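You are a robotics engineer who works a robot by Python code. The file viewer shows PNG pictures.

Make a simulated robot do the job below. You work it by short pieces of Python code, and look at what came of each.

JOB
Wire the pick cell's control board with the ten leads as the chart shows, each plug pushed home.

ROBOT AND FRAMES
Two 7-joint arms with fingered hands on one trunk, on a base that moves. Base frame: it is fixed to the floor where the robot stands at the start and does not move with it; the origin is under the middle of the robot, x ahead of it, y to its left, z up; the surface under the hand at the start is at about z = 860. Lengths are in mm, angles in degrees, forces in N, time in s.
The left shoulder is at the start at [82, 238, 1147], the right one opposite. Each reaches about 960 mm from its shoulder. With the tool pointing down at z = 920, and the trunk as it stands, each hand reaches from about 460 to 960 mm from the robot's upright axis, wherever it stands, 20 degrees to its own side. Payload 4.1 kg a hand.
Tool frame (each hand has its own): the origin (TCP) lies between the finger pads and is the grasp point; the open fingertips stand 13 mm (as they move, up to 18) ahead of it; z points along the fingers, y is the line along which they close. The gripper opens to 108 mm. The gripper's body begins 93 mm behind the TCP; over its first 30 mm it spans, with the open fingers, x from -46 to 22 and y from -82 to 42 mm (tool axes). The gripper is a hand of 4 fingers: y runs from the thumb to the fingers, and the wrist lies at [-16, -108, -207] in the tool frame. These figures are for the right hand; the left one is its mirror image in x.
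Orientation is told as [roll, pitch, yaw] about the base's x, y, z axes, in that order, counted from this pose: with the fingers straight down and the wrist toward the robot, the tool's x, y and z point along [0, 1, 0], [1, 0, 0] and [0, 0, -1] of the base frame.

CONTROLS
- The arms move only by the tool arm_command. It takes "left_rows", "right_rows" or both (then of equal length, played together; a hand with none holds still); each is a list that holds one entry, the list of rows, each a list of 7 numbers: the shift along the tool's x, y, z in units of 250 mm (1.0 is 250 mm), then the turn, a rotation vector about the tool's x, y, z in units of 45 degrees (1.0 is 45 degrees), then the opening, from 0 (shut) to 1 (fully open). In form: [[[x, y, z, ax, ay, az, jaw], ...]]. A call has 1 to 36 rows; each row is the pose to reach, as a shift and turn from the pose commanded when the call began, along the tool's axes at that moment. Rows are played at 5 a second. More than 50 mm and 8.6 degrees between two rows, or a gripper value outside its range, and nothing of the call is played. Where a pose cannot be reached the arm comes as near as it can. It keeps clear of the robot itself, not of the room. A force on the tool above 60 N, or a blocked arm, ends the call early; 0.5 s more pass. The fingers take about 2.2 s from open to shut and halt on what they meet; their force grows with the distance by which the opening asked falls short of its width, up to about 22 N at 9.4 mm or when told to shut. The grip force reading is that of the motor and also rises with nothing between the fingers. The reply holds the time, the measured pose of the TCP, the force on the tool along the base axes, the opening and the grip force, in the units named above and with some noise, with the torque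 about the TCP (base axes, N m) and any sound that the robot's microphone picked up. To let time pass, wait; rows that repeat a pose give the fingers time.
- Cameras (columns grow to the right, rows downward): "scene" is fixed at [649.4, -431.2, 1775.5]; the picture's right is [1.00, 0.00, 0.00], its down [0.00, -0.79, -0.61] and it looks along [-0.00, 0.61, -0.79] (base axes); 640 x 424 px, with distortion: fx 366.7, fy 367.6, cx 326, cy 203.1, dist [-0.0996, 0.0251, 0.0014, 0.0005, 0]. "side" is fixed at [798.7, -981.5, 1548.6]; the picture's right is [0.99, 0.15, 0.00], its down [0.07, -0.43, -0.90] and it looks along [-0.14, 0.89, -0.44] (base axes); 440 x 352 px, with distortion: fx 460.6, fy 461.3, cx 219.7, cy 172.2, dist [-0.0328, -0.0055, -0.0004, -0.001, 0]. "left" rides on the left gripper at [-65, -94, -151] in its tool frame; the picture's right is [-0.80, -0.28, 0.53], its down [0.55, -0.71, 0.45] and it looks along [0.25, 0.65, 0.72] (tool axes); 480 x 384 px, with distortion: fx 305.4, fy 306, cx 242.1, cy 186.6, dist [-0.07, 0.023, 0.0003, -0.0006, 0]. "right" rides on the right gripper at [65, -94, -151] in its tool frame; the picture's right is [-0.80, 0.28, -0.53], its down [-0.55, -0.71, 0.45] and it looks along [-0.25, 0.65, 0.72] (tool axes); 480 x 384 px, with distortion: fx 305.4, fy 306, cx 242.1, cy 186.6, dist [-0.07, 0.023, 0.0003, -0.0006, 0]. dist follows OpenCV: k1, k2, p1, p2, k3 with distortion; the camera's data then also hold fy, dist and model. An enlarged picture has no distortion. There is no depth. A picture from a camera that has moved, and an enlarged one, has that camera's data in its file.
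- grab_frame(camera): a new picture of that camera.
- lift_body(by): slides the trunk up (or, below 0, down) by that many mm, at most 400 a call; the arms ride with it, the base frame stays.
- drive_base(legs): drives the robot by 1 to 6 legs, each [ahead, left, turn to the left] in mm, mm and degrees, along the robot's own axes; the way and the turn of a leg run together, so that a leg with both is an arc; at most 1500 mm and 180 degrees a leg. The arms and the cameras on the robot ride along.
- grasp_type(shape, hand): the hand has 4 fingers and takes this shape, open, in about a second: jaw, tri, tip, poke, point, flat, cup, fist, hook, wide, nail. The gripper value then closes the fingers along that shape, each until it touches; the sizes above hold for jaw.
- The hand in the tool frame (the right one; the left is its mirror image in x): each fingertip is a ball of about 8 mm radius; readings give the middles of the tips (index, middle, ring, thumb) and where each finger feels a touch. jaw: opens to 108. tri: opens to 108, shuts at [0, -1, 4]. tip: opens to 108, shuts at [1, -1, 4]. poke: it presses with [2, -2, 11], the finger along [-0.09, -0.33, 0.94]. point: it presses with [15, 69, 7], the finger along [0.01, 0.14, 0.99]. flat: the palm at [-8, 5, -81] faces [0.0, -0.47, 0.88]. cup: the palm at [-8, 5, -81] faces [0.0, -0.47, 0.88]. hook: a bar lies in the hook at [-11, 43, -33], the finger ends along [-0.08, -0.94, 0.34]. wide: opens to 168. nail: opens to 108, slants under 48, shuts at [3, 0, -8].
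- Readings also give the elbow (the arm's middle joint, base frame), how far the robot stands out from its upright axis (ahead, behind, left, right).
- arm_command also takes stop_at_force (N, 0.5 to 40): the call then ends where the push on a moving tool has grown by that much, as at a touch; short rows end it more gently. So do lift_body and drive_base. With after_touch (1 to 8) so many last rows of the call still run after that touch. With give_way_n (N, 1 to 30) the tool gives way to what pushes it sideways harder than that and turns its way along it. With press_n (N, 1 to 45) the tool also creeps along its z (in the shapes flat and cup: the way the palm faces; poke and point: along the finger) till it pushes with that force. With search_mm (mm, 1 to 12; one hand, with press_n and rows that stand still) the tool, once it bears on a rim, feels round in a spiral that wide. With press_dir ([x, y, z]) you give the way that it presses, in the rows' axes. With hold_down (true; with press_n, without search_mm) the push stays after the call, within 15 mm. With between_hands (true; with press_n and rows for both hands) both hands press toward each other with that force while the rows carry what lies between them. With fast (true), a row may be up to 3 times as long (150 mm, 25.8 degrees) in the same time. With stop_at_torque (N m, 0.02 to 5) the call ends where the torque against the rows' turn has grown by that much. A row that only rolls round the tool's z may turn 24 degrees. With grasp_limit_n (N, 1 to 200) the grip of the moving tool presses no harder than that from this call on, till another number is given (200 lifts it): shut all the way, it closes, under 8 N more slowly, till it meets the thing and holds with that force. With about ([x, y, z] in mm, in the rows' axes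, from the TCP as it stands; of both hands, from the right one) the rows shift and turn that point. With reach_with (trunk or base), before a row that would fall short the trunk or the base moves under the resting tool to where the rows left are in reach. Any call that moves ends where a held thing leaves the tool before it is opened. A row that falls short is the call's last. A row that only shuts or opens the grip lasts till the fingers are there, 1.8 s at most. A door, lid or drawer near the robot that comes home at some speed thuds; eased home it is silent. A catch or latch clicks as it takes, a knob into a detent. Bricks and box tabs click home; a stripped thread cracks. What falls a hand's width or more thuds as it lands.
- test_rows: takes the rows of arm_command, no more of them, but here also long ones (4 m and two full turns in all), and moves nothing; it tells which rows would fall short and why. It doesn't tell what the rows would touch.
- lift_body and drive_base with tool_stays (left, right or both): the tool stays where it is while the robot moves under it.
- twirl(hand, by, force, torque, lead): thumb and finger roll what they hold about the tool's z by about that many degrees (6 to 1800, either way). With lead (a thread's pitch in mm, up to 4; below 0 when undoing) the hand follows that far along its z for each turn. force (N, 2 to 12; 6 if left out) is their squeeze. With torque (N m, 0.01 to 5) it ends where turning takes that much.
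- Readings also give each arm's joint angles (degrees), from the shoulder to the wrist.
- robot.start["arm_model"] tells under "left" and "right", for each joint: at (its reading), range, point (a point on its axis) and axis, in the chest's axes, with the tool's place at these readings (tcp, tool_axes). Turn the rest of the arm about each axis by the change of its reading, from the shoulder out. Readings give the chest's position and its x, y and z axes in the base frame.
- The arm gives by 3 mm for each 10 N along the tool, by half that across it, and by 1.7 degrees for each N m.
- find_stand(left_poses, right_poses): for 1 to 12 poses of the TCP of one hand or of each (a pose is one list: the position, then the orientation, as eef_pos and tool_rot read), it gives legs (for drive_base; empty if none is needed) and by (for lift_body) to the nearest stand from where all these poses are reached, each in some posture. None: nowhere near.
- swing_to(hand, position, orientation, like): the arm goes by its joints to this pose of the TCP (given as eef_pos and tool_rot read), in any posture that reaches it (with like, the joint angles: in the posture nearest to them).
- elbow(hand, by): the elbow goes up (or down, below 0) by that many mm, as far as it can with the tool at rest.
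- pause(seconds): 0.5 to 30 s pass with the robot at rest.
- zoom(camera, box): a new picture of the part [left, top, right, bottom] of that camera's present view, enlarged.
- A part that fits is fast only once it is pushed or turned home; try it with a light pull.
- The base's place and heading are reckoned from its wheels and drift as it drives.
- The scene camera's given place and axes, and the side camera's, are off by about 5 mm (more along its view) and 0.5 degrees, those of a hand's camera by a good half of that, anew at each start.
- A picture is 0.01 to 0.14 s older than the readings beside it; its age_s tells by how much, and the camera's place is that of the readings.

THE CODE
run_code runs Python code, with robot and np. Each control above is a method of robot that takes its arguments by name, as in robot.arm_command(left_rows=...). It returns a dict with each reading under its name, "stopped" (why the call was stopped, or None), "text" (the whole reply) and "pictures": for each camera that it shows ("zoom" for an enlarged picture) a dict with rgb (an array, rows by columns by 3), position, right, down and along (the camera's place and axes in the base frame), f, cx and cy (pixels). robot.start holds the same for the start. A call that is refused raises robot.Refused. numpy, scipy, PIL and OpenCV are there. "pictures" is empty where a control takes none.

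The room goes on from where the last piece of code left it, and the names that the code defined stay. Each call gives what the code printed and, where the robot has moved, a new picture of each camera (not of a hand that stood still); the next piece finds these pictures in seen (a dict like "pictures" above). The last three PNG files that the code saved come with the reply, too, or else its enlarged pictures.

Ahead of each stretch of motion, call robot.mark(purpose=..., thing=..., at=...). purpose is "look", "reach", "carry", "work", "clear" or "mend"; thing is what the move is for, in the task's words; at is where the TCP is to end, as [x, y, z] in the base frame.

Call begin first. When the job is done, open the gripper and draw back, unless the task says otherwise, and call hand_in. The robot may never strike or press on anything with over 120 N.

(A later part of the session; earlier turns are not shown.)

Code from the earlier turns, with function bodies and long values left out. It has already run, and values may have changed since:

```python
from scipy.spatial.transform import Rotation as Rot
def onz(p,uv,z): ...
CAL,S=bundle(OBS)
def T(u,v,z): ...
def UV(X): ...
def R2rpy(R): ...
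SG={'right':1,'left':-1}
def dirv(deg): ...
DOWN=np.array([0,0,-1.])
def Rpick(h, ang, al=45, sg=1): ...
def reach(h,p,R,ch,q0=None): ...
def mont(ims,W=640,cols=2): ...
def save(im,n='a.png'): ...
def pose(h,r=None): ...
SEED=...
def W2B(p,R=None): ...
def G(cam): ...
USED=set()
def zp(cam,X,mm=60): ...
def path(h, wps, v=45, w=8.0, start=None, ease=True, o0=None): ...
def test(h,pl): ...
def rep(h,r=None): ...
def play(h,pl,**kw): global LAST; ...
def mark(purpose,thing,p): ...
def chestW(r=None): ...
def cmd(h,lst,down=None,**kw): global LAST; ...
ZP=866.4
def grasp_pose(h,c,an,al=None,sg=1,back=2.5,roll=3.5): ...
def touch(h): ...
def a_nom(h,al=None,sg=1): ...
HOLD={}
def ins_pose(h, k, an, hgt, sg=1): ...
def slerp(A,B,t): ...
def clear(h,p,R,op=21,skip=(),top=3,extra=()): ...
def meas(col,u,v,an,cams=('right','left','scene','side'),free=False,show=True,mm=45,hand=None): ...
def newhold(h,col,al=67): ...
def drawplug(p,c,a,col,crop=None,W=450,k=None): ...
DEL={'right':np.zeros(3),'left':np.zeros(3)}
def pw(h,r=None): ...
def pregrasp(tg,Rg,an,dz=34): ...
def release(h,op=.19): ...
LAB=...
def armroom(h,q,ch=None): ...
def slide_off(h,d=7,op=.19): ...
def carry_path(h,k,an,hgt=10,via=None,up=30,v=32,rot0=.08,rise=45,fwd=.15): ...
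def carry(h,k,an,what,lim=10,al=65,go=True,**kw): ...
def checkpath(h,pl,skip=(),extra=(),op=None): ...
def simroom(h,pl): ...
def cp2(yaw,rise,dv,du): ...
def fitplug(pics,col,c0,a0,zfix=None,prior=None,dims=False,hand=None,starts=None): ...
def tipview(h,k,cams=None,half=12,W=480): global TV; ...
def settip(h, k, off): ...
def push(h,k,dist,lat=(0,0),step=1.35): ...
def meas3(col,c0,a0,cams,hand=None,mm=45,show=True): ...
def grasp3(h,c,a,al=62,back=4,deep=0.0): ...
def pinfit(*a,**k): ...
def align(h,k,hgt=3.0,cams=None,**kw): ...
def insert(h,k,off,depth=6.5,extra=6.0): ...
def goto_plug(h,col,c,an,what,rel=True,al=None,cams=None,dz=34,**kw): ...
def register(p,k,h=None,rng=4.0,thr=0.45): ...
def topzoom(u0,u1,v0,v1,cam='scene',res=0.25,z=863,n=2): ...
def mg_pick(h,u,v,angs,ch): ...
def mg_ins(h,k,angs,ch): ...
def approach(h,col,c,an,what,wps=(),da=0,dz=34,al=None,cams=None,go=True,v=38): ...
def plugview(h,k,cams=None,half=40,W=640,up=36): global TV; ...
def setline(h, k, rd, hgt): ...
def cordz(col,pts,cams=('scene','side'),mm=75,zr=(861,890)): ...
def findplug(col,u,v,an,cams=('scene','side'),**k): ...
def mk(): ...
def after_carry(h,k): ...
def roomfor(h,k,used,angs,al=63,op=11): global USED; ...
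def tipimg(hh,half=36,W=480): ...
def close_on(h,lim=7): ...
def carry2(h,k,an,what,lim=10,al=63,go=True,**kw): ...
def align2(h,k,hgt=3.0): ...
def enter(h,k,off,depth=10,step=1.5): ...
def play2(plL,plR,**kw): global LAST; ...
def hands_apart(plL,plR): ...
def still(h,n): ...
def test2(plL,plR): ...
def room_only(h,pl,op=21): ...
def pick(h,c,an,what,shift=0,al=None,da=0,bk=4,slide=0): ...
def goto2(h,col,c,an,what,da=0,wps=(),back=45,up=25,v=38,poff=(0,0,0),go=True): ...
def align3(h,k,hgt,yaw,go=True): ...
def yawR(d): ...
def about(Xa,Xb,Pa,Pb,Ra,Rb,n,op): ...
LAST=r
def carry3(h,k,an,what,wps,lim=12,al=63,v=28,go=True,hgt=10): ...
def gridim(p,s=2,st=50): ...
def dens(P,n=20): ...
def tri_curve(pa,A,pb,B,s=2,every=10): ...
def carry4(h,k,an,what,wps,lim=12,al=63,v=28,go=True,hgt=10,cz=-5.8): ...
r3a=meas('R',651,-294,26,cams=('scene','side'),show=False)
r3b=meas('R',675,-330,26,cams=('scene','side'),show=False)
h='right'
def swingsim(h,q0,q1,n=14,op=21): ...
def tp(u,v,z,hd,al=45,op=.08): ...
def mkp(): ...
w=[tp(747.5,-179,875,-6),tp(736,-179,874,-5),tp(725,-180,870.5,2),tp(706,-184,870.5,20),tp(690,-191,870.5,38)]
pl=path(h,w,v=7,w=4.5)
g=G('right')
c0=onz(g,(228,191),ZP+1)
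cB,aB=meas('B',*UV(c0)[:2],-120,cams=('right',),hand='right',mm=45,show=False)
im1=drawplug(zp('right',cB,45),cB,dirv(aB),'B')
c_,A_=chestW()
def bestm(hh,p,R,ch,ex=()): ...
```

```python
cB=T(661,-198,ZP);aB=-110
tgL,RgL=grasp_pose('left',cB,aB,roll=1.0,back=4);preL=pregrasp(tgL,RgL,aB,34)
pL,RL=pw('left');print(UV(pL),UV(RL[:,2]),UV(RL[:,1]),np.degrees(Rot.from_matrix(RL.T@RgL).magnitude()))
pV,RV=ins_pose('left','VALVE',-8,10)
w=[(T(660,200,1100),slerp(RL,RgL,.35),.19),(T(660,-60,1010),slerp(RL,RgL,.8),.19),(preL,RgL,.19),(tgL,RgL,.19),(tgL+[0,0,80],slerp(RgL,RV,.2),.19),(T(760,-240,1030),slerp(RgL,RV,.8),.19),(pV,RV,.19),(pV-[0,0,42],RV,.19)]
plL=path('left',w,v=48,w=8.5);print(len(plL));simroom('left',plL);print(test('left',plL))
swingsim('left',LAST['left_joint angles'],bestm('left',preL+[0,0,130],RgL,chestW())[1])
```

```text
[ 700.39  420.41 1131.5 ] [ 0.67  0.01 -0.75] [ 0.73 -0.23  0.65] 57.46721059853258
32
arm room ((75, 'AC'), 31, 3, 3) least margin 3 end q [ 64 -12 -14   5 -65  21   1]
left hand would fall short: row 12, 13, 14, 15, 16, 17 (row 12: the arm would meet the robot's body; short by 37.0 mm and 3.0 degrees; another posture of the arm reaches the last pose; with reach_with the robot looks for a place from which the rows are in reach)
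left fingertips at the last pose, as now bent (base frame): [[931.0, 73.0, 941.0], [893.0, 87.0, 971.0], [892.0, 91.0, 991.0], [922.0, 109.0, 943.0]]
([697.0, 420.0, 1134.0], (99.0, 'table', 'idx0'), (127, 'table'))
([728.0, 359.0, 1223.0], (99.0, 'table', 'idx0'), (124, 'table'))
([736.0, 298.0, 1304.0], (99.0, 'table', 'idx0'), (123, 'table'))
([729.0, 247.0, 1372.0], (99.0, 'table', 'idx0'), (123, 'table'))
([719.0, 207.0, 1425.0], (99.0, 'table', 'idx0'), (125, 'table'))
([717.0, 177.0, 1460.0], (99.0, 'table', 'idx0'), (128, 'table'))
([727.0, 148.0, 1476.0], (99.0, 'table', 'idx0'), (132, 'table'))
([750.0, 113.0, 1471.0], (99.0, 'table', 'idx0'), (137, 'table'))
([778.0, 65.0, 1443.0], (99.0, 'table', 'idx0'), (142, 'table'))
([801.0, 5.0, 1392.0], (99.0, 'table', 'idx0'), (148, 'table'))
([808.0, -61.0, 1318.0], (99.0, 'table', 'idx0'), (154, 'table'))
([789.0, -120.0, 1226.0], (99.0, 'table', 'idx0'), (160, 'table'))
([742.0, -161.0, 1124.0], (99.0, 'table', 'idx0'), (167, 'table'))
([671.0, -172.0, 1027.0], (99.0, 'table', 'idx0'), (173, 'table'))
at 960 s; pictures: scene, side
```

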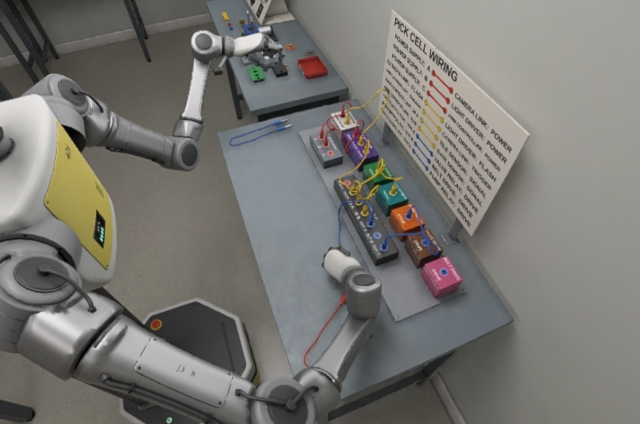

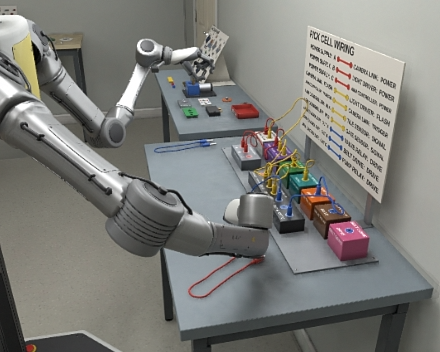

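```python
h='right';p0,Rs=pw(h);Ra=Rpick(h,140,60);Rb=Rpick(h,55,62)
park=T(600,-440,1010)
pl=path(h,[(p0+[0,0,14]+dirv(38)*3,Rs,.08),(p0+[0,0,55]+T(0,-10,0),slerp(Rs,Ra,.2),.14),(T(655,-300,985),Ra,.19),(park,Rb,.19)],v=35,w=8)
ok=checkpath(h,pl[1:],extra=[r3a,r3b]);ar=simroom(h,pl)
if ok and ar>15:
    mark('clear','second plug of the near blue lead',park);play(h,pl)
    cB,aB=meas('B',661,-198,-110,cams=('scene','side'))
```

```text
rows 25 least room [((37.8, 'AC', 'th1'), 0), ((43.5, 'AC', 'th1'), 1)] | every row is in reach
arm room ((111, 'table'), 0, 69, 0) least margin 15 end q [  74   91 -119  129   -2  -44  155]
right t=966.5 uvz=[ 598.72 -439.28 1007.3 ] F=[0.  0.4 0. ] open=19.2 ff=0.0 q=[71, 91, -116, 129, -2, -44, 155] stop=None | right joints allow a turn about the tool's z of: [60.0, -30.0]
plug [ 660.01 -204.74  866.4 ] ang -114.0 az 0.00 {'scene': '46/52'}
at 966 s; pictures: scene, right, side, m.png
```

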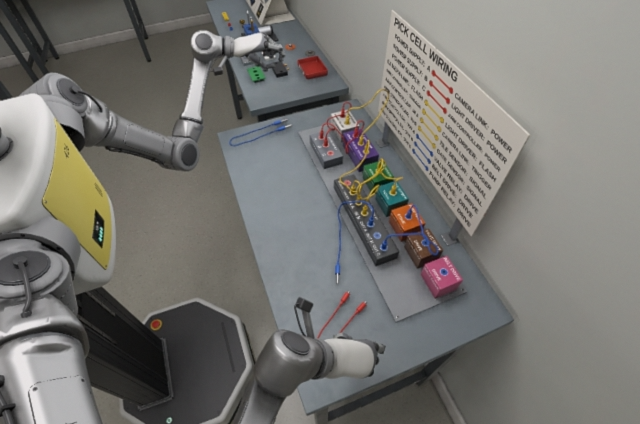

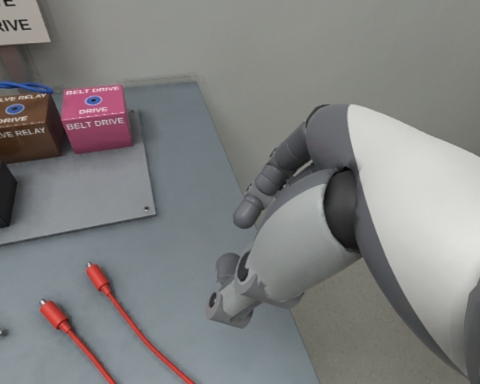

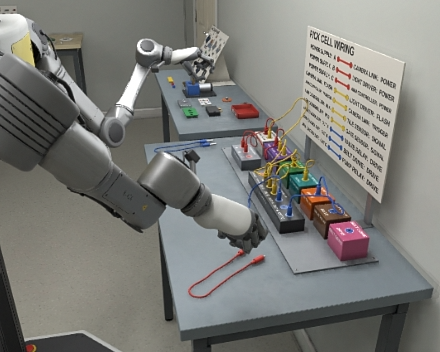

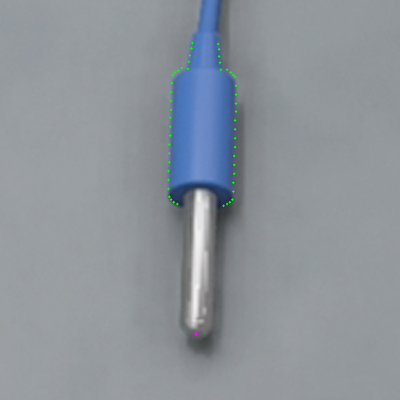

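```python
h='left'
tgL,RgL=grasp_pose(h,cB,aB,roll=1.0,back=4);preL=pregrasp(tgL,RgL,aB,34)
hov=T(660,-20,1030);Rh=Rpick(h,-95,62)
pl1=path(h,[(preL+[0,0,30]+T(0,25,0),slerp(Rh,RgL,.9),.19),(preL,RgL,.19),(tgL,RgL,.19)],start=(hov,Rh),v=35)
hands_apart(pl1,still('right',1));room_only(h,pl1)
pl2=path(h,[(tgL+[0,0,55]+T(5,5,0),slerp(RgL,RV,.2),0),(T(720,-230,1000),slerp(RgL,RV,.7),0),(T(820,-255,1030),RV,0),(pV,RV,0),(pV-[0,0,40],RV,0)],start=(tgL,RgL),v=30)
hands_apart(pl2,still('right',1));room_only(h,pl2,op=11)
b=bestm(h,hov,Rh,chestW());print(b)
swingsim(h,LAST['left_joint angles'],b[1],n=10)
```

```text
hands apart 241 8
left rows 9 room ((4.7, 'table', 'th1'), 8)
hands apart 174 10
left rows 21 room ((9.2, 'VALVE', 'idx0'), 20)
(np.float64(23.360382100781095), array([ 34.38,  36.71, -41.12, 120.64,  33.66, -71.83,  70.38]))
([696.0, 418.0, 1135.0], (99.0, 'table', 'idx0'), (130, 'table'))
([721.0, 351.0, 1262.0], (99.0, 'table', 'idx0'), (131, 'table'))
([708.0, 287.0, 1368.0], (99.0, 'table', 'idx0'), (133, 'table'))
([685.0, 244.0, 1439.0], (99.0, 'table', 'idx0'), (136, 'table'))
([681.0, 218.0, 1474.0], (99.0, 'table', 'idx0'), (140, 'table'))
([708.0, 191.0, 1467.0], (99.0, 'table', 'idx0'), (145, 'table'))
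([750.0, 144.0, 1412.0], (99.0, 'table', 'idx0'), (150, 'table'))
([775.0, 78.0, 1309.0], (99.0, 'table', 'idx0'), (156, 'table'))
([749.0, 12.0, 1171.0], (99.0, 'table', 'idx0'), (162, 'table'))
([660.0, -20.0, 1030.0], (99.0, 'table', 'idx0'), (168, 'table'))
at 966 s; pictures: none, as the robot has not moved
```

```python
pb_,Rb_=W2B(hov,Rh);mark('reach','second plug of the near blue lead (OUT A - valve relay)',preL)
print(R2rpy(pose('left')[1]),LAST['left_tool_rot'])
try:
    r=robot.swing_to(hand='left',position=[float(x) for x in pb_],orientation=[float(x) for x in R2rpy(Rb_)],like=[float(x) for x in b[1]]);LAST=r;rep('left')
except robot.Refused as e: print('refused',e)
```

```text
[ 12.1 -40.2   3.3] [12.1, -40.2, 3.3]
left t=970.1 uvz=[ 659.71  -20.78 1029.8 ] F=[-0.3 -0.1 -0.5] open=21.6 ff=0.0 q=[34, 36, -40, 122, 33, -74, 70] stop=None |
at 970 s; pictures: scene, left, side
```

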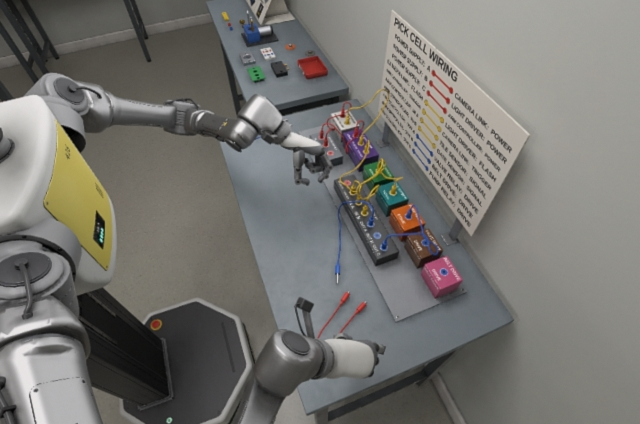

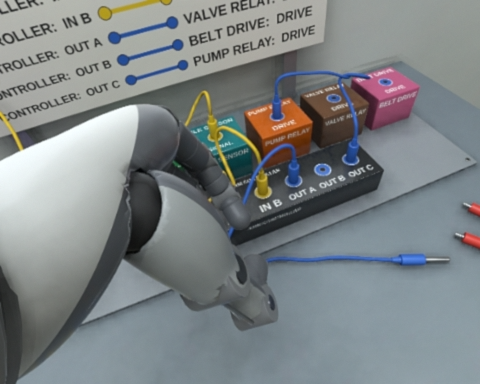

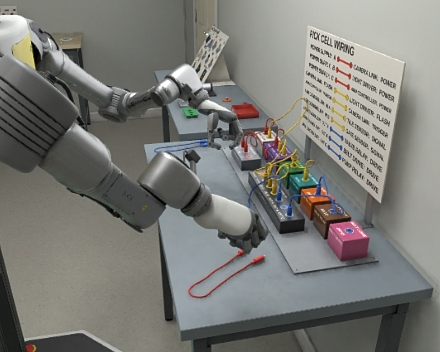

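```python
X=T(880,-240,950)
pa=zp('scene',X,90);pb=zp('left',X,110);pc=zp('side',X,90)
save(gridim(pa),'a.png');save(gridim(pc),'b.png')
c2,an2=approach('left','B',cB,aB,'second plug of the near blue lead (OUT A - valve relay)',wps=[(668,-130,975,.6)],cams=('left',))
```

```text
rows 8 least room [((35.3, 'AC', 'ring1'), 7), ((38.4, 'AC', 'ring1'), 6)] | every row is in reach
arm room ((125, 'table'), 7, 42, 0) least margin 24 end q [ 40  19 -55  92  37 -53  52]
left t=972.1 uvz=[ 672.28 -179.61  899.2 ] F=[-0.5 -1.   0.2] open=21.6 ff=0.0 q=[40, 19, -54, 93, 36, -54, 52] stop=None | left joints allow a turn about the tool's z of: [100.0, -130.0]
arm ((125, 'table'), array([ 398.,  223., 1048.]))
plug [ 657.39 -203.39  866.4 ] ang -114.0 az 0.00 {'left': '49/49'}
at 972 s; pictures: scene, left, side, a.png, b.png, m.png
```

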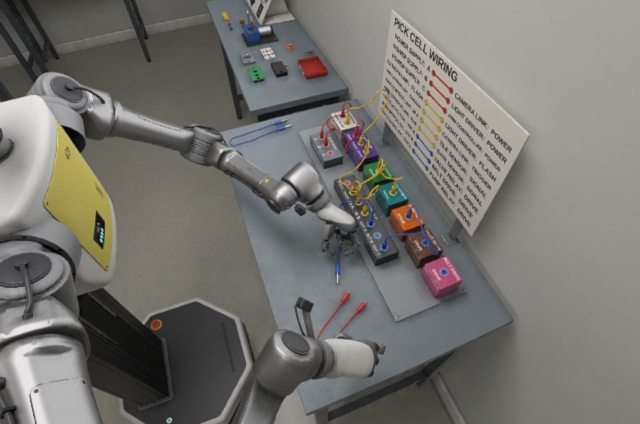

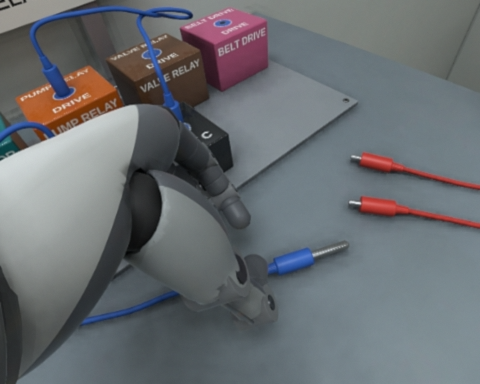

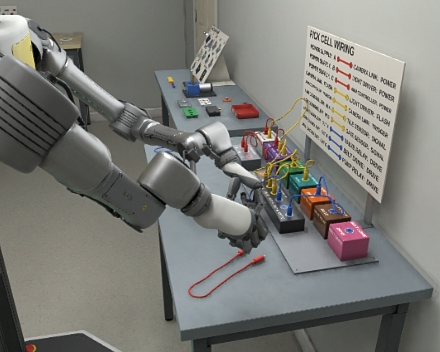

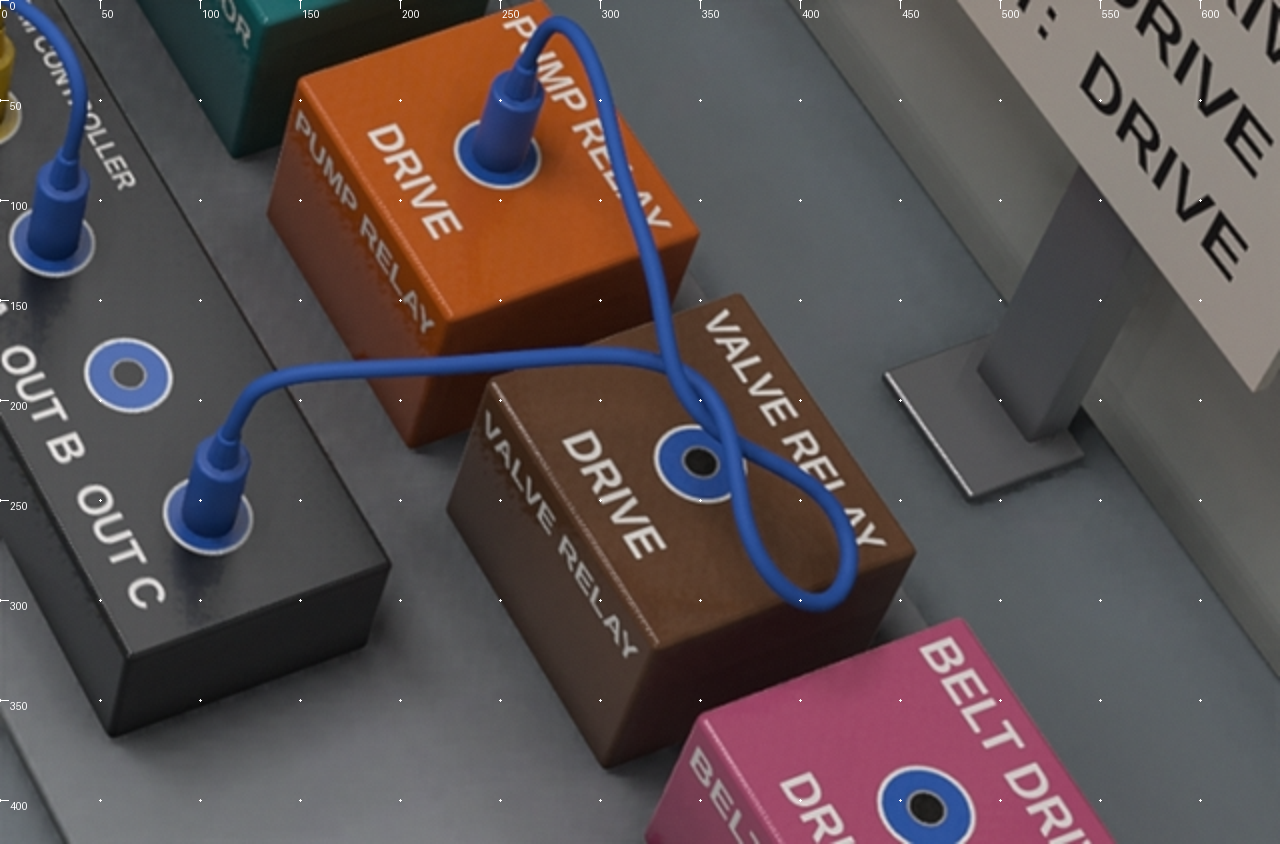

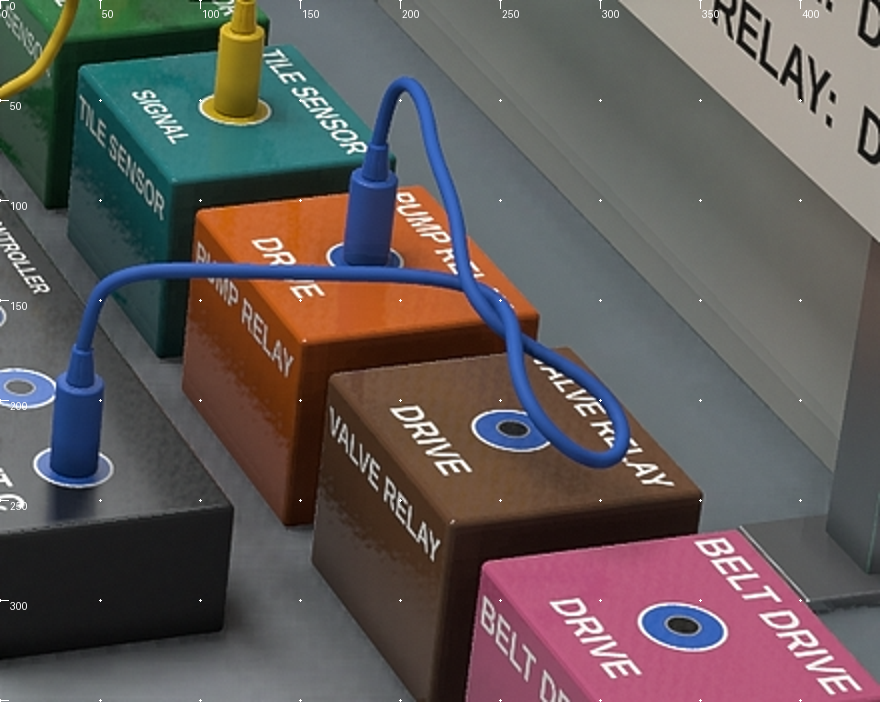

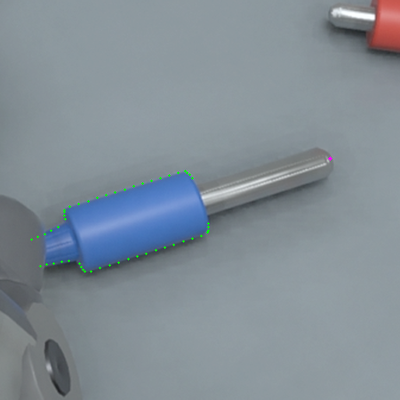

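```python
A=[(230,432),(250,392),(290,374),(450,365),(620,355),(690,378),(725,430),(742,510),(770,575),(820,601),(848,555),(820,490),(750,450),(700,405),(668,350),(645,240),(605,110),(585,45),(558,24),(535,45),(527,68)]
B=[(84,347),(95,300),(130,274),(270,271),(420,277),(480,293),(508,325),(522,390),(550,440),(600,459),(620,432),(595,385),(535,348),(490,312),(465,265),(452,205),(432,135),(420,100),(403,85),(385,110),(378,146)]
L10=tri_curve(pa,A,pc,B);print(L10.round())
ok=pick('left',c2,an2,'second plug of the near blue lead (OUT A - valve relay)',al=62,bk=3);print(ok)
```

```text
[[ 796. -207.  942.]
 [ 800. -206.  956.]
 [ 807. -209.  964.]
 [ 840. -222.  968.]
 [ 877. -233.  968.]
 [ 889. -244.  967.]
 [ 889. -258.  966.]
 [ 887. -273.  957.]
 [ 886. -289.  954.]
 [ 895. -297.  950.]
 [ 906. -289.  951.]
 [ 907. -274.  954.]
 [ 894. -263.  962.]
 [ 888. -250.  966.]
 [ 885. -239.  973.]
 [ 891. -214.  980.]
 [ 912. -169.  962.]
 [ 912. -155.  970.]
 [ 904. -153.  980.]
 [ 901. -151.  970.]
 [ 900. -152.  963.]]
room [(4.7, 'table', 'th1'), (28.9, 'plate', 'ring1'), (33.0, 'AC', 'ring0')]
path room (7.7, 'table', 'th1')
left t=973.4 uvz=[ 658.59 -204.13  865.3 ] F=[ 0.2 -0.2 -0.3] open=21.6 ff=0.1 q=[38, 15, -56, 88, 33, -51, 52] stop=None | left joints allow a turn about the tool's z of: [30.0, -90.0]
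err [-0.69  1.39 -2.25]
left t=974.3 uvz=[ 658.01 -202.84  862.1 ] F=[0.9 0.3 3.9] open=22.0 ff=0.1 q=[38, 15, -56, 88, 32, -50, 52] stop=None | left_mean force: [0.66, 0.27, 3.55] ; left_touch: [[2.7, 13.1, -1.6], -, -, -] ; right_mean force: [0.21, -0.16, -0.4] ; left joints allow a turn about the tool's z of: [30.0, -90.0]
tips [-2.7, 17.2, -8.2] [0.3, -18.9, -9.2] touch [[2.7, 13.1, -1.6], None, None, None]
err [-0.12  0.1   0.95]
left t=975.6 uvz=[ 657.44 -202.94  859.9 ] F=[-0.2 -0.9  3.1] open=9.6 ff=3.4 q=[38, 15, -56, 88, 33, -50, 52] stop=None | left_mean force: [0.24, 0.35, 3.19] ; left_touch: [[-3.1, 5.4, -6.5], -, -, [0.2, -7.2, -7.4]] ; right_mean force: [0.19, 0.14, -0.26] ; left joints allow a turn about the tool's z of: [30.0, -90.0]
tips [-2.5, 10.6, -7.2] [-0.9, -13.1, -8.8] touch [[-3.1, 5.4, -6.5], None, None, [0.2, -7.2, -7.4]]
True
at 976 s; pictures: scene, left, side
```

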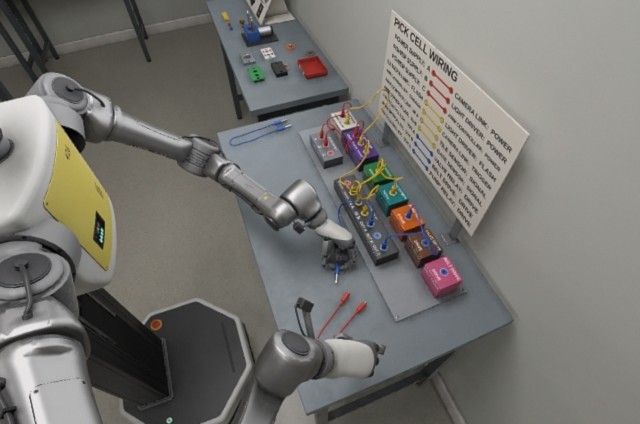

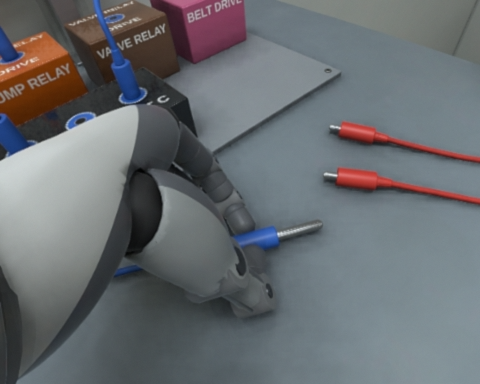

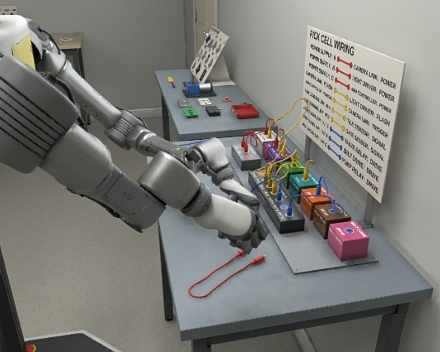

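```python
h,k='left','VALVE'
newhold(h,'B',62);HOLD[h]['a']=a_nom(h,62);HOLD[h]['c']=np.array([1.0*SG[h],-.3,-6.3])+3.0*HOLD[h]['a']
ph,Ri=ins_pose(h,k,-8,12);ph=ph+T(3,0,0);p0,Rs=pw(h);print(UV(ph))
w=[(p0+[0,0,60]+T(4,0,0),slerp(Rs,Ri,.15)),(T(715,-225,1010),slerp(Rs,Ri,.65)),(T(820,-248,1048),slerp(Rs,Ri,.95)),(ph+[0,0,50]+T(-3,0,0),Ri),(ph+[0,0,22],Ri),(ph,Ri)]
pl=[(p0+[0,0,4],Rs,0.),(p0+[0,0,11],Rs,0.)]+path(h,w,v=26,w=7,start=(p0+[0,0,11],Rs),o0=0)
ok=checkpath(h,pl[2:],op=11);ar=simroom(h,pl);print(test(h,pl+[(ph-[0,0,45],Ri,0.)]).split('\n')[0])
if ok and ar>15:
    mark('carry','second plug of the near blue lead to '+LAB[k],ph);r=play(h,pl,grasp_limit_n=12);after_carry(h,k)
```

```text
[ 909.69 -246.33  982.12]
rows 23 least room [((22.5, 'table', 'th1'), 0), ((41.9, 'table', 'th1'), 1)] | every row is in reach
arm room ((106, 'table'), 0, 38, 0) least margin 28 end q [ 69   5 -83  37  15   2  -7]
every row is in reach
left t=981.9 uvz=[ 910.98 -245.87  981.5 ] F=[-0.2  0.1 -0.1] open=6.6 ff=5.1 q=[68, 6, -82, 40, 16, 0, -10] stop=None | left_touch: [[-1.0, 6.0, -5.8], -, -, [-0.6, -5.9, -7.0]] ; left joints allow a turn about the tool's z of: [30.0, -30.0]
tips [-2.5, 10.6, -7.2] [-0.9, -12.3, -7.9] touch [[-1.0, 6.0, -5.8], None, None, [-0.6, -5.9, -7.0]]
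reg [-0.18 -0.66  0.74] 0.021087888881464255
tip expected [ 4.04 -0.17 12.12]
left right= [-0.64 -0.76  0.  ] px/mm 8.0
side right= [ 0.88 -0.47  0.  ] px/mm 8.0
at 982 s; pictures: scene, left, side, m.png
```

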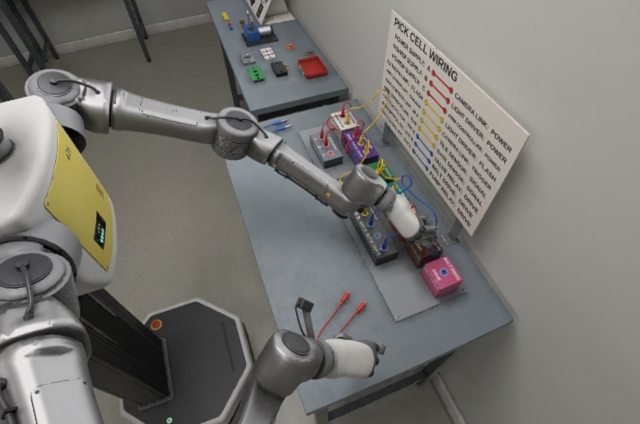

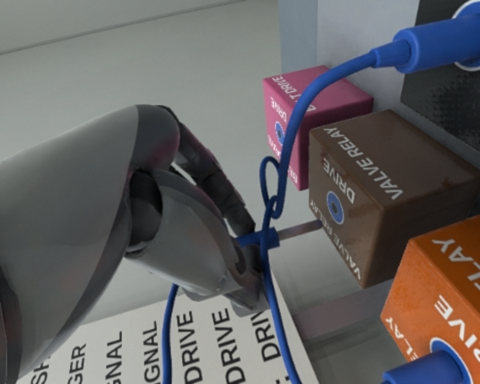

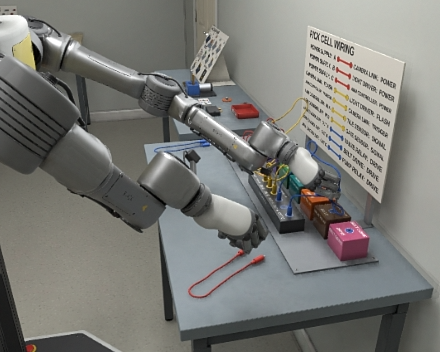

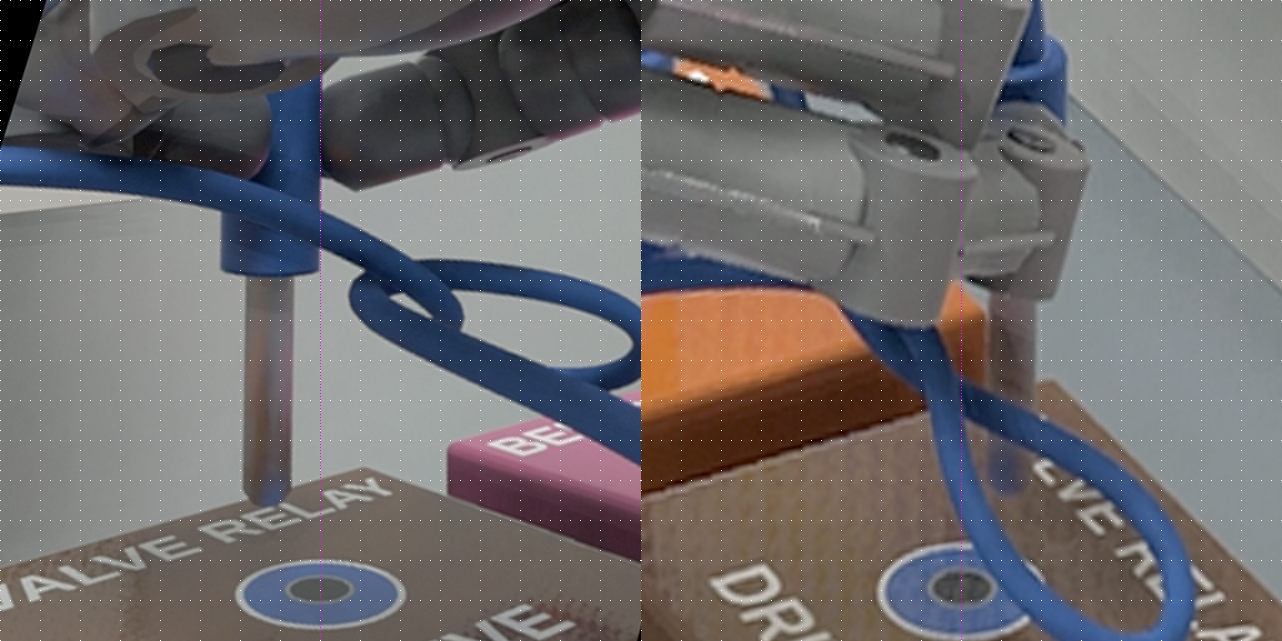

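```python
setline('left','VALVE',{'left':(-6.75,-0.8),'side':(5.7,-1.8)},9.0); align2('left','VALVE',2.8)
```

```text
tip [7.71 2.32 9.  ] tilt [-1.02  1.91] held [-4.47 -1.99  0.27] [-0.89 -0.03  0.45]
room [(39.4, 'OUT_An', 'cam0'), (44.1, 'VALVE', 'th0')]
left t=983.1 uvz=[ 902.83 -246.36  976.04] F=[-0.3  0.3  0.8] open=6.6 ff=5.3 q=[64, 5, -75, 42, 11, 0, -13] stop=None | left_touch: [[-2.4, 7.0, -6.2], -, -, [-0.5, -6.1, -7.3]] ; left joints allow a turn about the tool's z of: [40.0, -30.0]
tips [-2.5, 10.6, -7.2] [-0.9, -12.3, -7.9] touch [[-2.4, 7.0, -6.2], None, None, [-0.5, -6.1, -7.3]]
reg [-0.48 -0.56 -0.07] 0.046899055954372396
tip expected [0.29 0.98 1.86]
left right= [-0.62 -0.78  0.  ] px/mm 8.0
side right= [ 0.88 -0.47  0.  ] px/mm 8.0
at 983 s; pictures: scene, left, side, m.png
```

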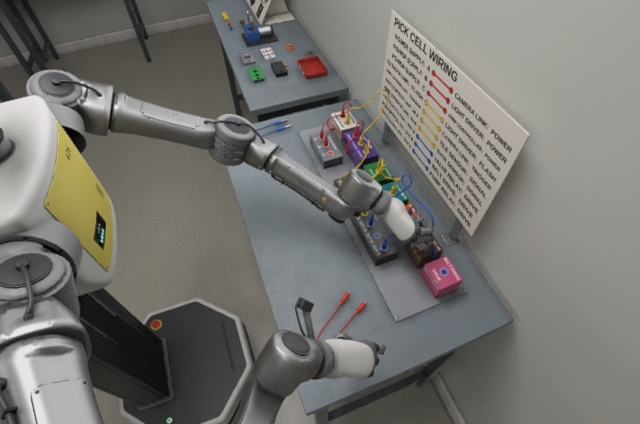

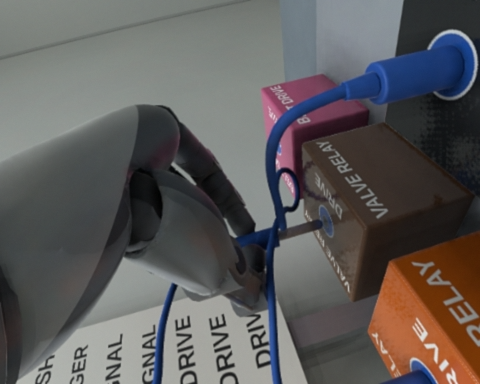

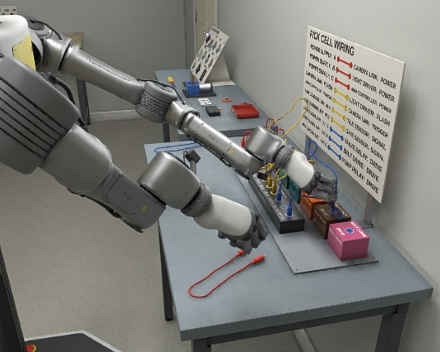

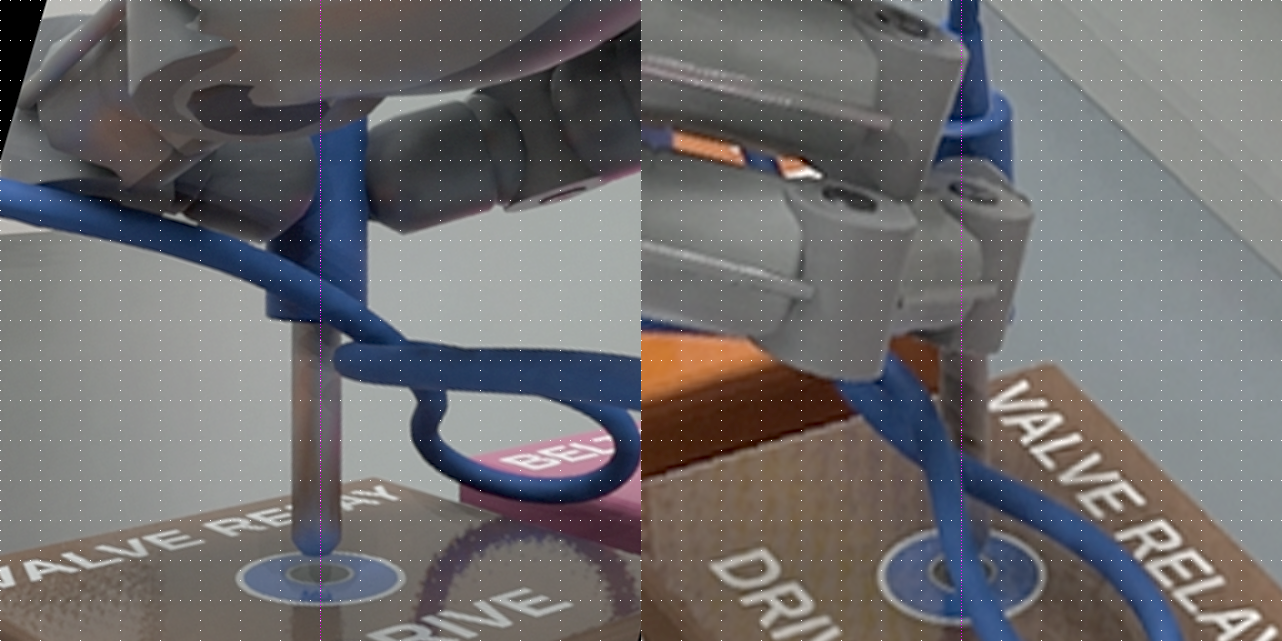

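```python
enter('left','VALVE',(0.65,0.05,2.7),depth=15)
```

```text
left t=986.0 uvz=[ 900.77 -246.59  960.27] F=[-0.2  0.6  2.5] open=6.0 ff=9.8 q=[63, 4, -74, 38, 10, 1, -14] stop=None | left_touch: [[0.1, 6.3, -3.2], -, -, [1.8, -6.4, -2.7]] ; left joints allow a turn about the tool's z of: [40.0, -30.0]
tips [-3.1, 9.4, -8.8] [-2.2, -11.5, -9.2] touch [[0.1, 6.3, -3.2], None, None, [1.8, -6.4, -2.7]]
tip expected [ -1.48   0.65 -13.1 ]
left right= [-0.61 -0.79  0.  ] px/mm 8.0
side right= [ 0.88 -0.47  0.  ] px/mm 8.0
at 986 s; pictures: scene, left, side, m.png
```

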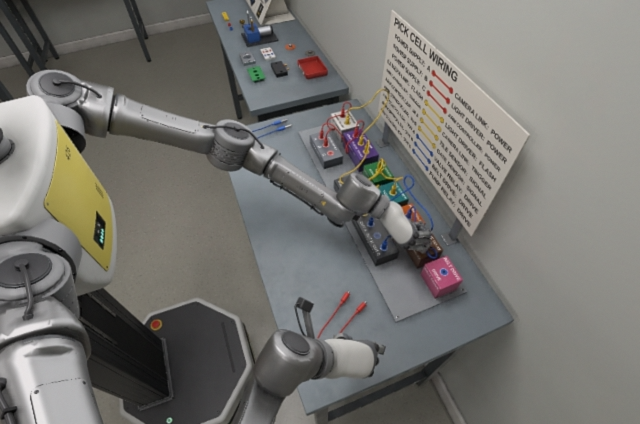

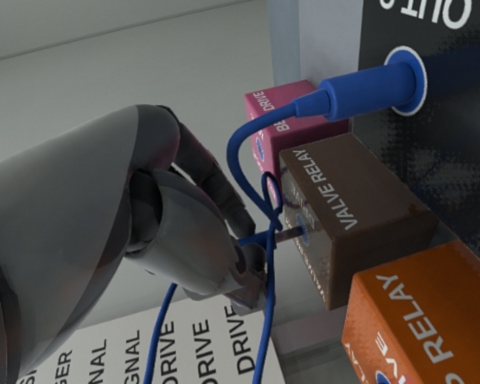

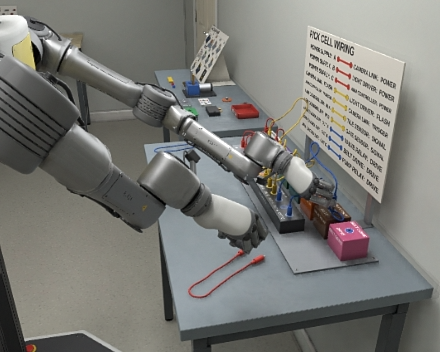

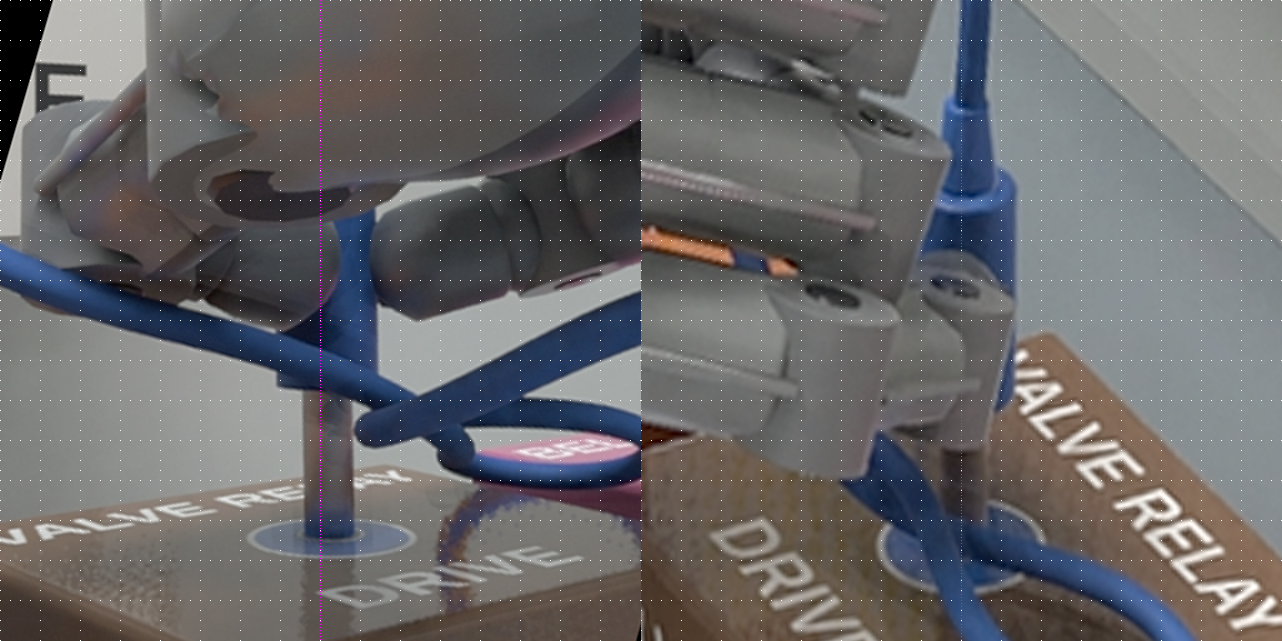

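```python
def neck_grip(h,k,gap,off=(0,0),cams=None):
    p=zp(h,S[k]+[0,0,15],40);q,d,f=register(p,k,None);print('reg',None if d is None else UV(d),f)
    if d is not None: DEL[h]=d
    N=S[k]+T(off[0],off[1],gap+25.4+8.5);p0,Rs=pw(h);tgt=N-Rs@np.array([2*SG[h],0,-7.]);e=tgt-p0;print('move',UV(e),clear(h,tgt,Rs,op=19,top=2),'seated',clear(h,tgt-[0,0,gap+3],Rs,op=4,top=3))
    mark('work','take the plug in '+LAB[k]+' by its neck',tgt)
    z0=np.array([0,0,1.]);r=cmd(h,[(z0*.5,.08),(z0,.17),(e*[.15,.15,.35],.17),(e*[.6,.6,.75],.17),(e,.17),(e,.17)],grasp_limit_n=8);print('err',UV(tgt-pw(h)[0]))
    plugview(h,k,up=gap+14,half=gap+22,cams=cams or (h,'side','scene'),W=500)
def neck_press(h,k,gap,e=(0,0,0),f=19):
    mark('work','push plug home in '+LAB[k],pw(h)[0]-[0,0,gap+2]);e=T(*e)
    r=cmd(h,[(e,0.0)]*2,grasp_limit_n=8);touch(h);t=r.get(h+'_touch')
    if not(t and t[0] and t[3]): print('NO NECK');return False
    p0,Rs=pw(h);m=(np.array(t[0])+np.array(t[3]))/2;o=p0+Rs@m-S[k];print('touch mid over socket',UV(o))
    if r[h+'_opening']>3 or m[2]>-3.5: print('CHECK');return False
    n=max(0,int((gap-5)/2.5));txt=''
    if n:
        r=cmd(h,[((0,0,-2.5*i),0.0) for i in range(1,n+1)],grasp_limit_n=200);txt=r['text']
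    r=cmd(h,[((0,0,0),0.0)]*11,down=DOWN,press_n=f,grasp_limit_n=200);touch(h)
    plugview(h,k,up=18,half=25,cams=(h,'side','scene'),W=500);return 'snap' in r['text']+txt
neck_grip('left','VALVE',18.7,off=(0.5,0))
```

```text
reg [0.07 0.09 0.  ] 0.15050151135380646
move [ 7.38 -1.24 18.23] [(36.0, 'OUT_An', 'cam0'), (43.2, 'OUT_A', 'cam0')] seated [(22.8, 'OUT_An', 'cam0'), (24.1, 'VALVE', 'th0'), (27.2, 'OUT_A', 'cam0')]
left t=988.0 uvz=[ 908.71 -246.28  977.5 ] F=[-0.4  0.2 -0.3] open=19.5 ff=0.1 q=[65, 5, -76, 39, 12, 1, -12] stop=None | left joints allow a turn about the tool's z of: [40.0, -30.0]
err [-0.39  0.02  0.23]
left right= [-0.64 -0.77  0.  ] px/mm 6.142506142506142
side right= [ 0.88 -0.47  0.  ] px/mm 6.142506142506142
scene right= [ 0.66 -0.76  0.  ] px/mm 6.142506142506142
at 988 s; pictures: scene, left, side, m.png
```

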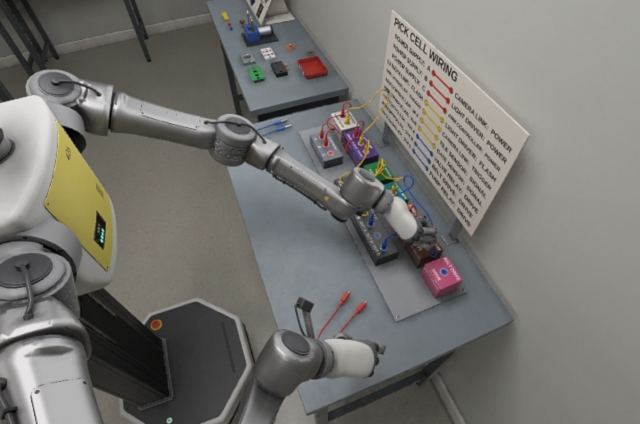

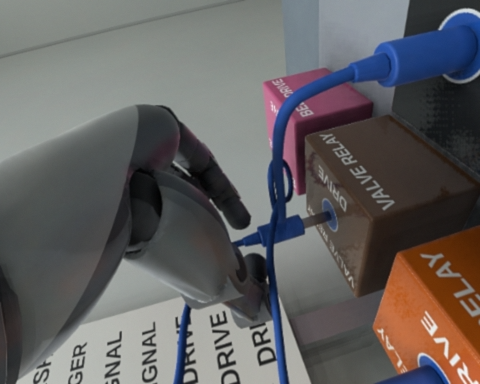

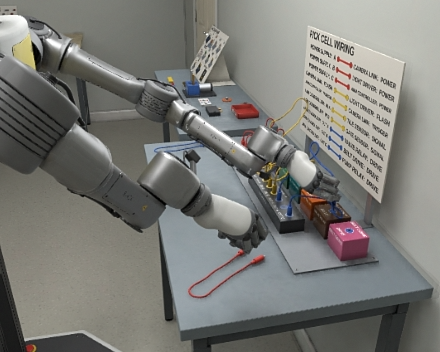

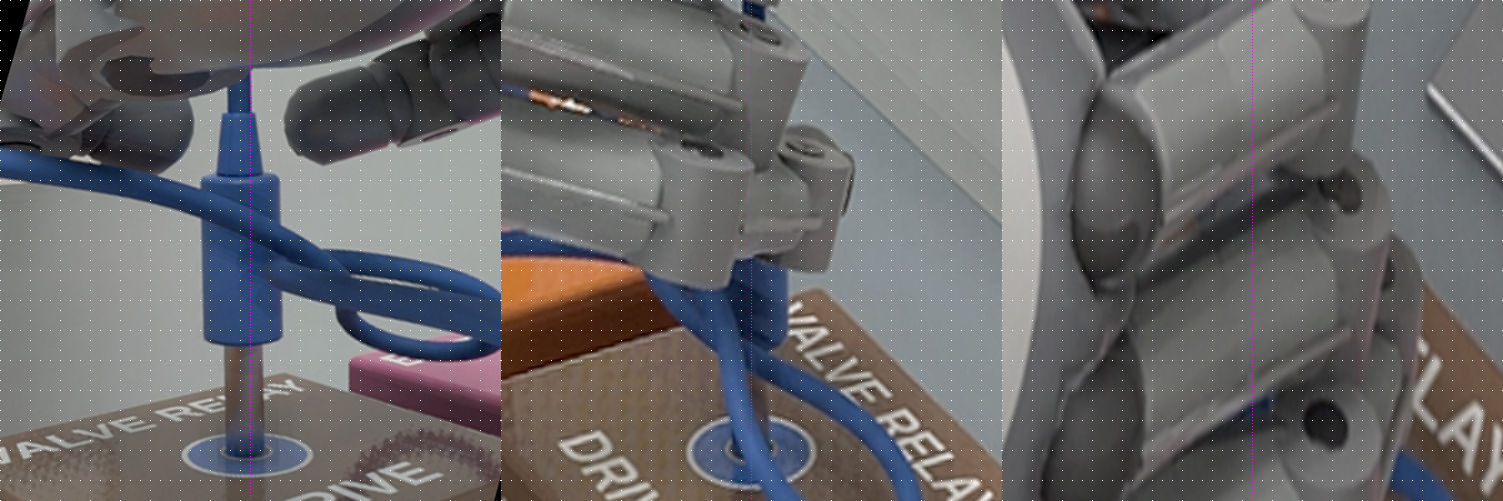

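```python
ok=neck_press('left','VALVE',18.0,e=(0,0,-0.5));print(ok)
if ok: USED.add('VALVE')
```

```text
left t=989.9 uvz=[ 908.83 -246.54  976.4 ] F=[0.3 1.4 1. ] open=0.2 ff=4.0 q=[66, 4, -76, 38, 12, 1, -12] stop=None | left_touch: [[-4.4, 3.9, -10.0], -, -, [-5.0, -1.8, -10.8]] ; left joints allow a turn about the tool's z of: [40.0, -30.0]
tips [-3.3, 7.2, -6.9] [-1.8, -7.9, -9.0] touch [[-4.4, 3.9, -10.0], None, None, [-5.0, -1.8, -10.8]]
touch mid over socket [-3.36 -0.74 50.45]
left t=991.5 uvz=[ 911.59 -247.7   972.3 ] F=[10.8  4.5 26.9] open=0.2 ff=22.0 q=[66, 3, -78, 34, 14, 4, -13] stop=None | left_touch: [[-6.2, 2.2, -8.9], -, -, [-5.9, -1.5, -10.2]] ; left joints allow a turn about the tool's z of: [30.0, -30.0]
left t=994.2 uvz=[ 911.76 -247.55  974.6 ] F=[ 9.8  5.  17.7] open=0.2 ff=21.8 q=[66, 3, -77, 36, 13, 3, -12] stop=None | left_mean force: [10.28, 4.84, 19.5] ; left_touch: [[-4.8, 2.8, -8.0], -, -, [-5.9, 1.0, -9.2]] ; right_mean force: [-0.03, 0.13, 0.07] ; left joints allow a turn about the tool's z of: [30.0, -30.0]
tips [-4.0, 4.8, -8.0] [-3.3, -3.8, -10.7] touch [[-4.8, 2.8, -8.0], None, None, [-5.9, 1.0, -9.2]]
left right= [-0.64 -0.77  0.  ] px/mm 10.0
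side right= [ 0.88 -0.47  0.  ] px/mm 10.0
scene right= [ 0.66 -0.76  0.  ] px/mm 10.0
False
at 994 s; pictures: scene, left, side, m.png
```

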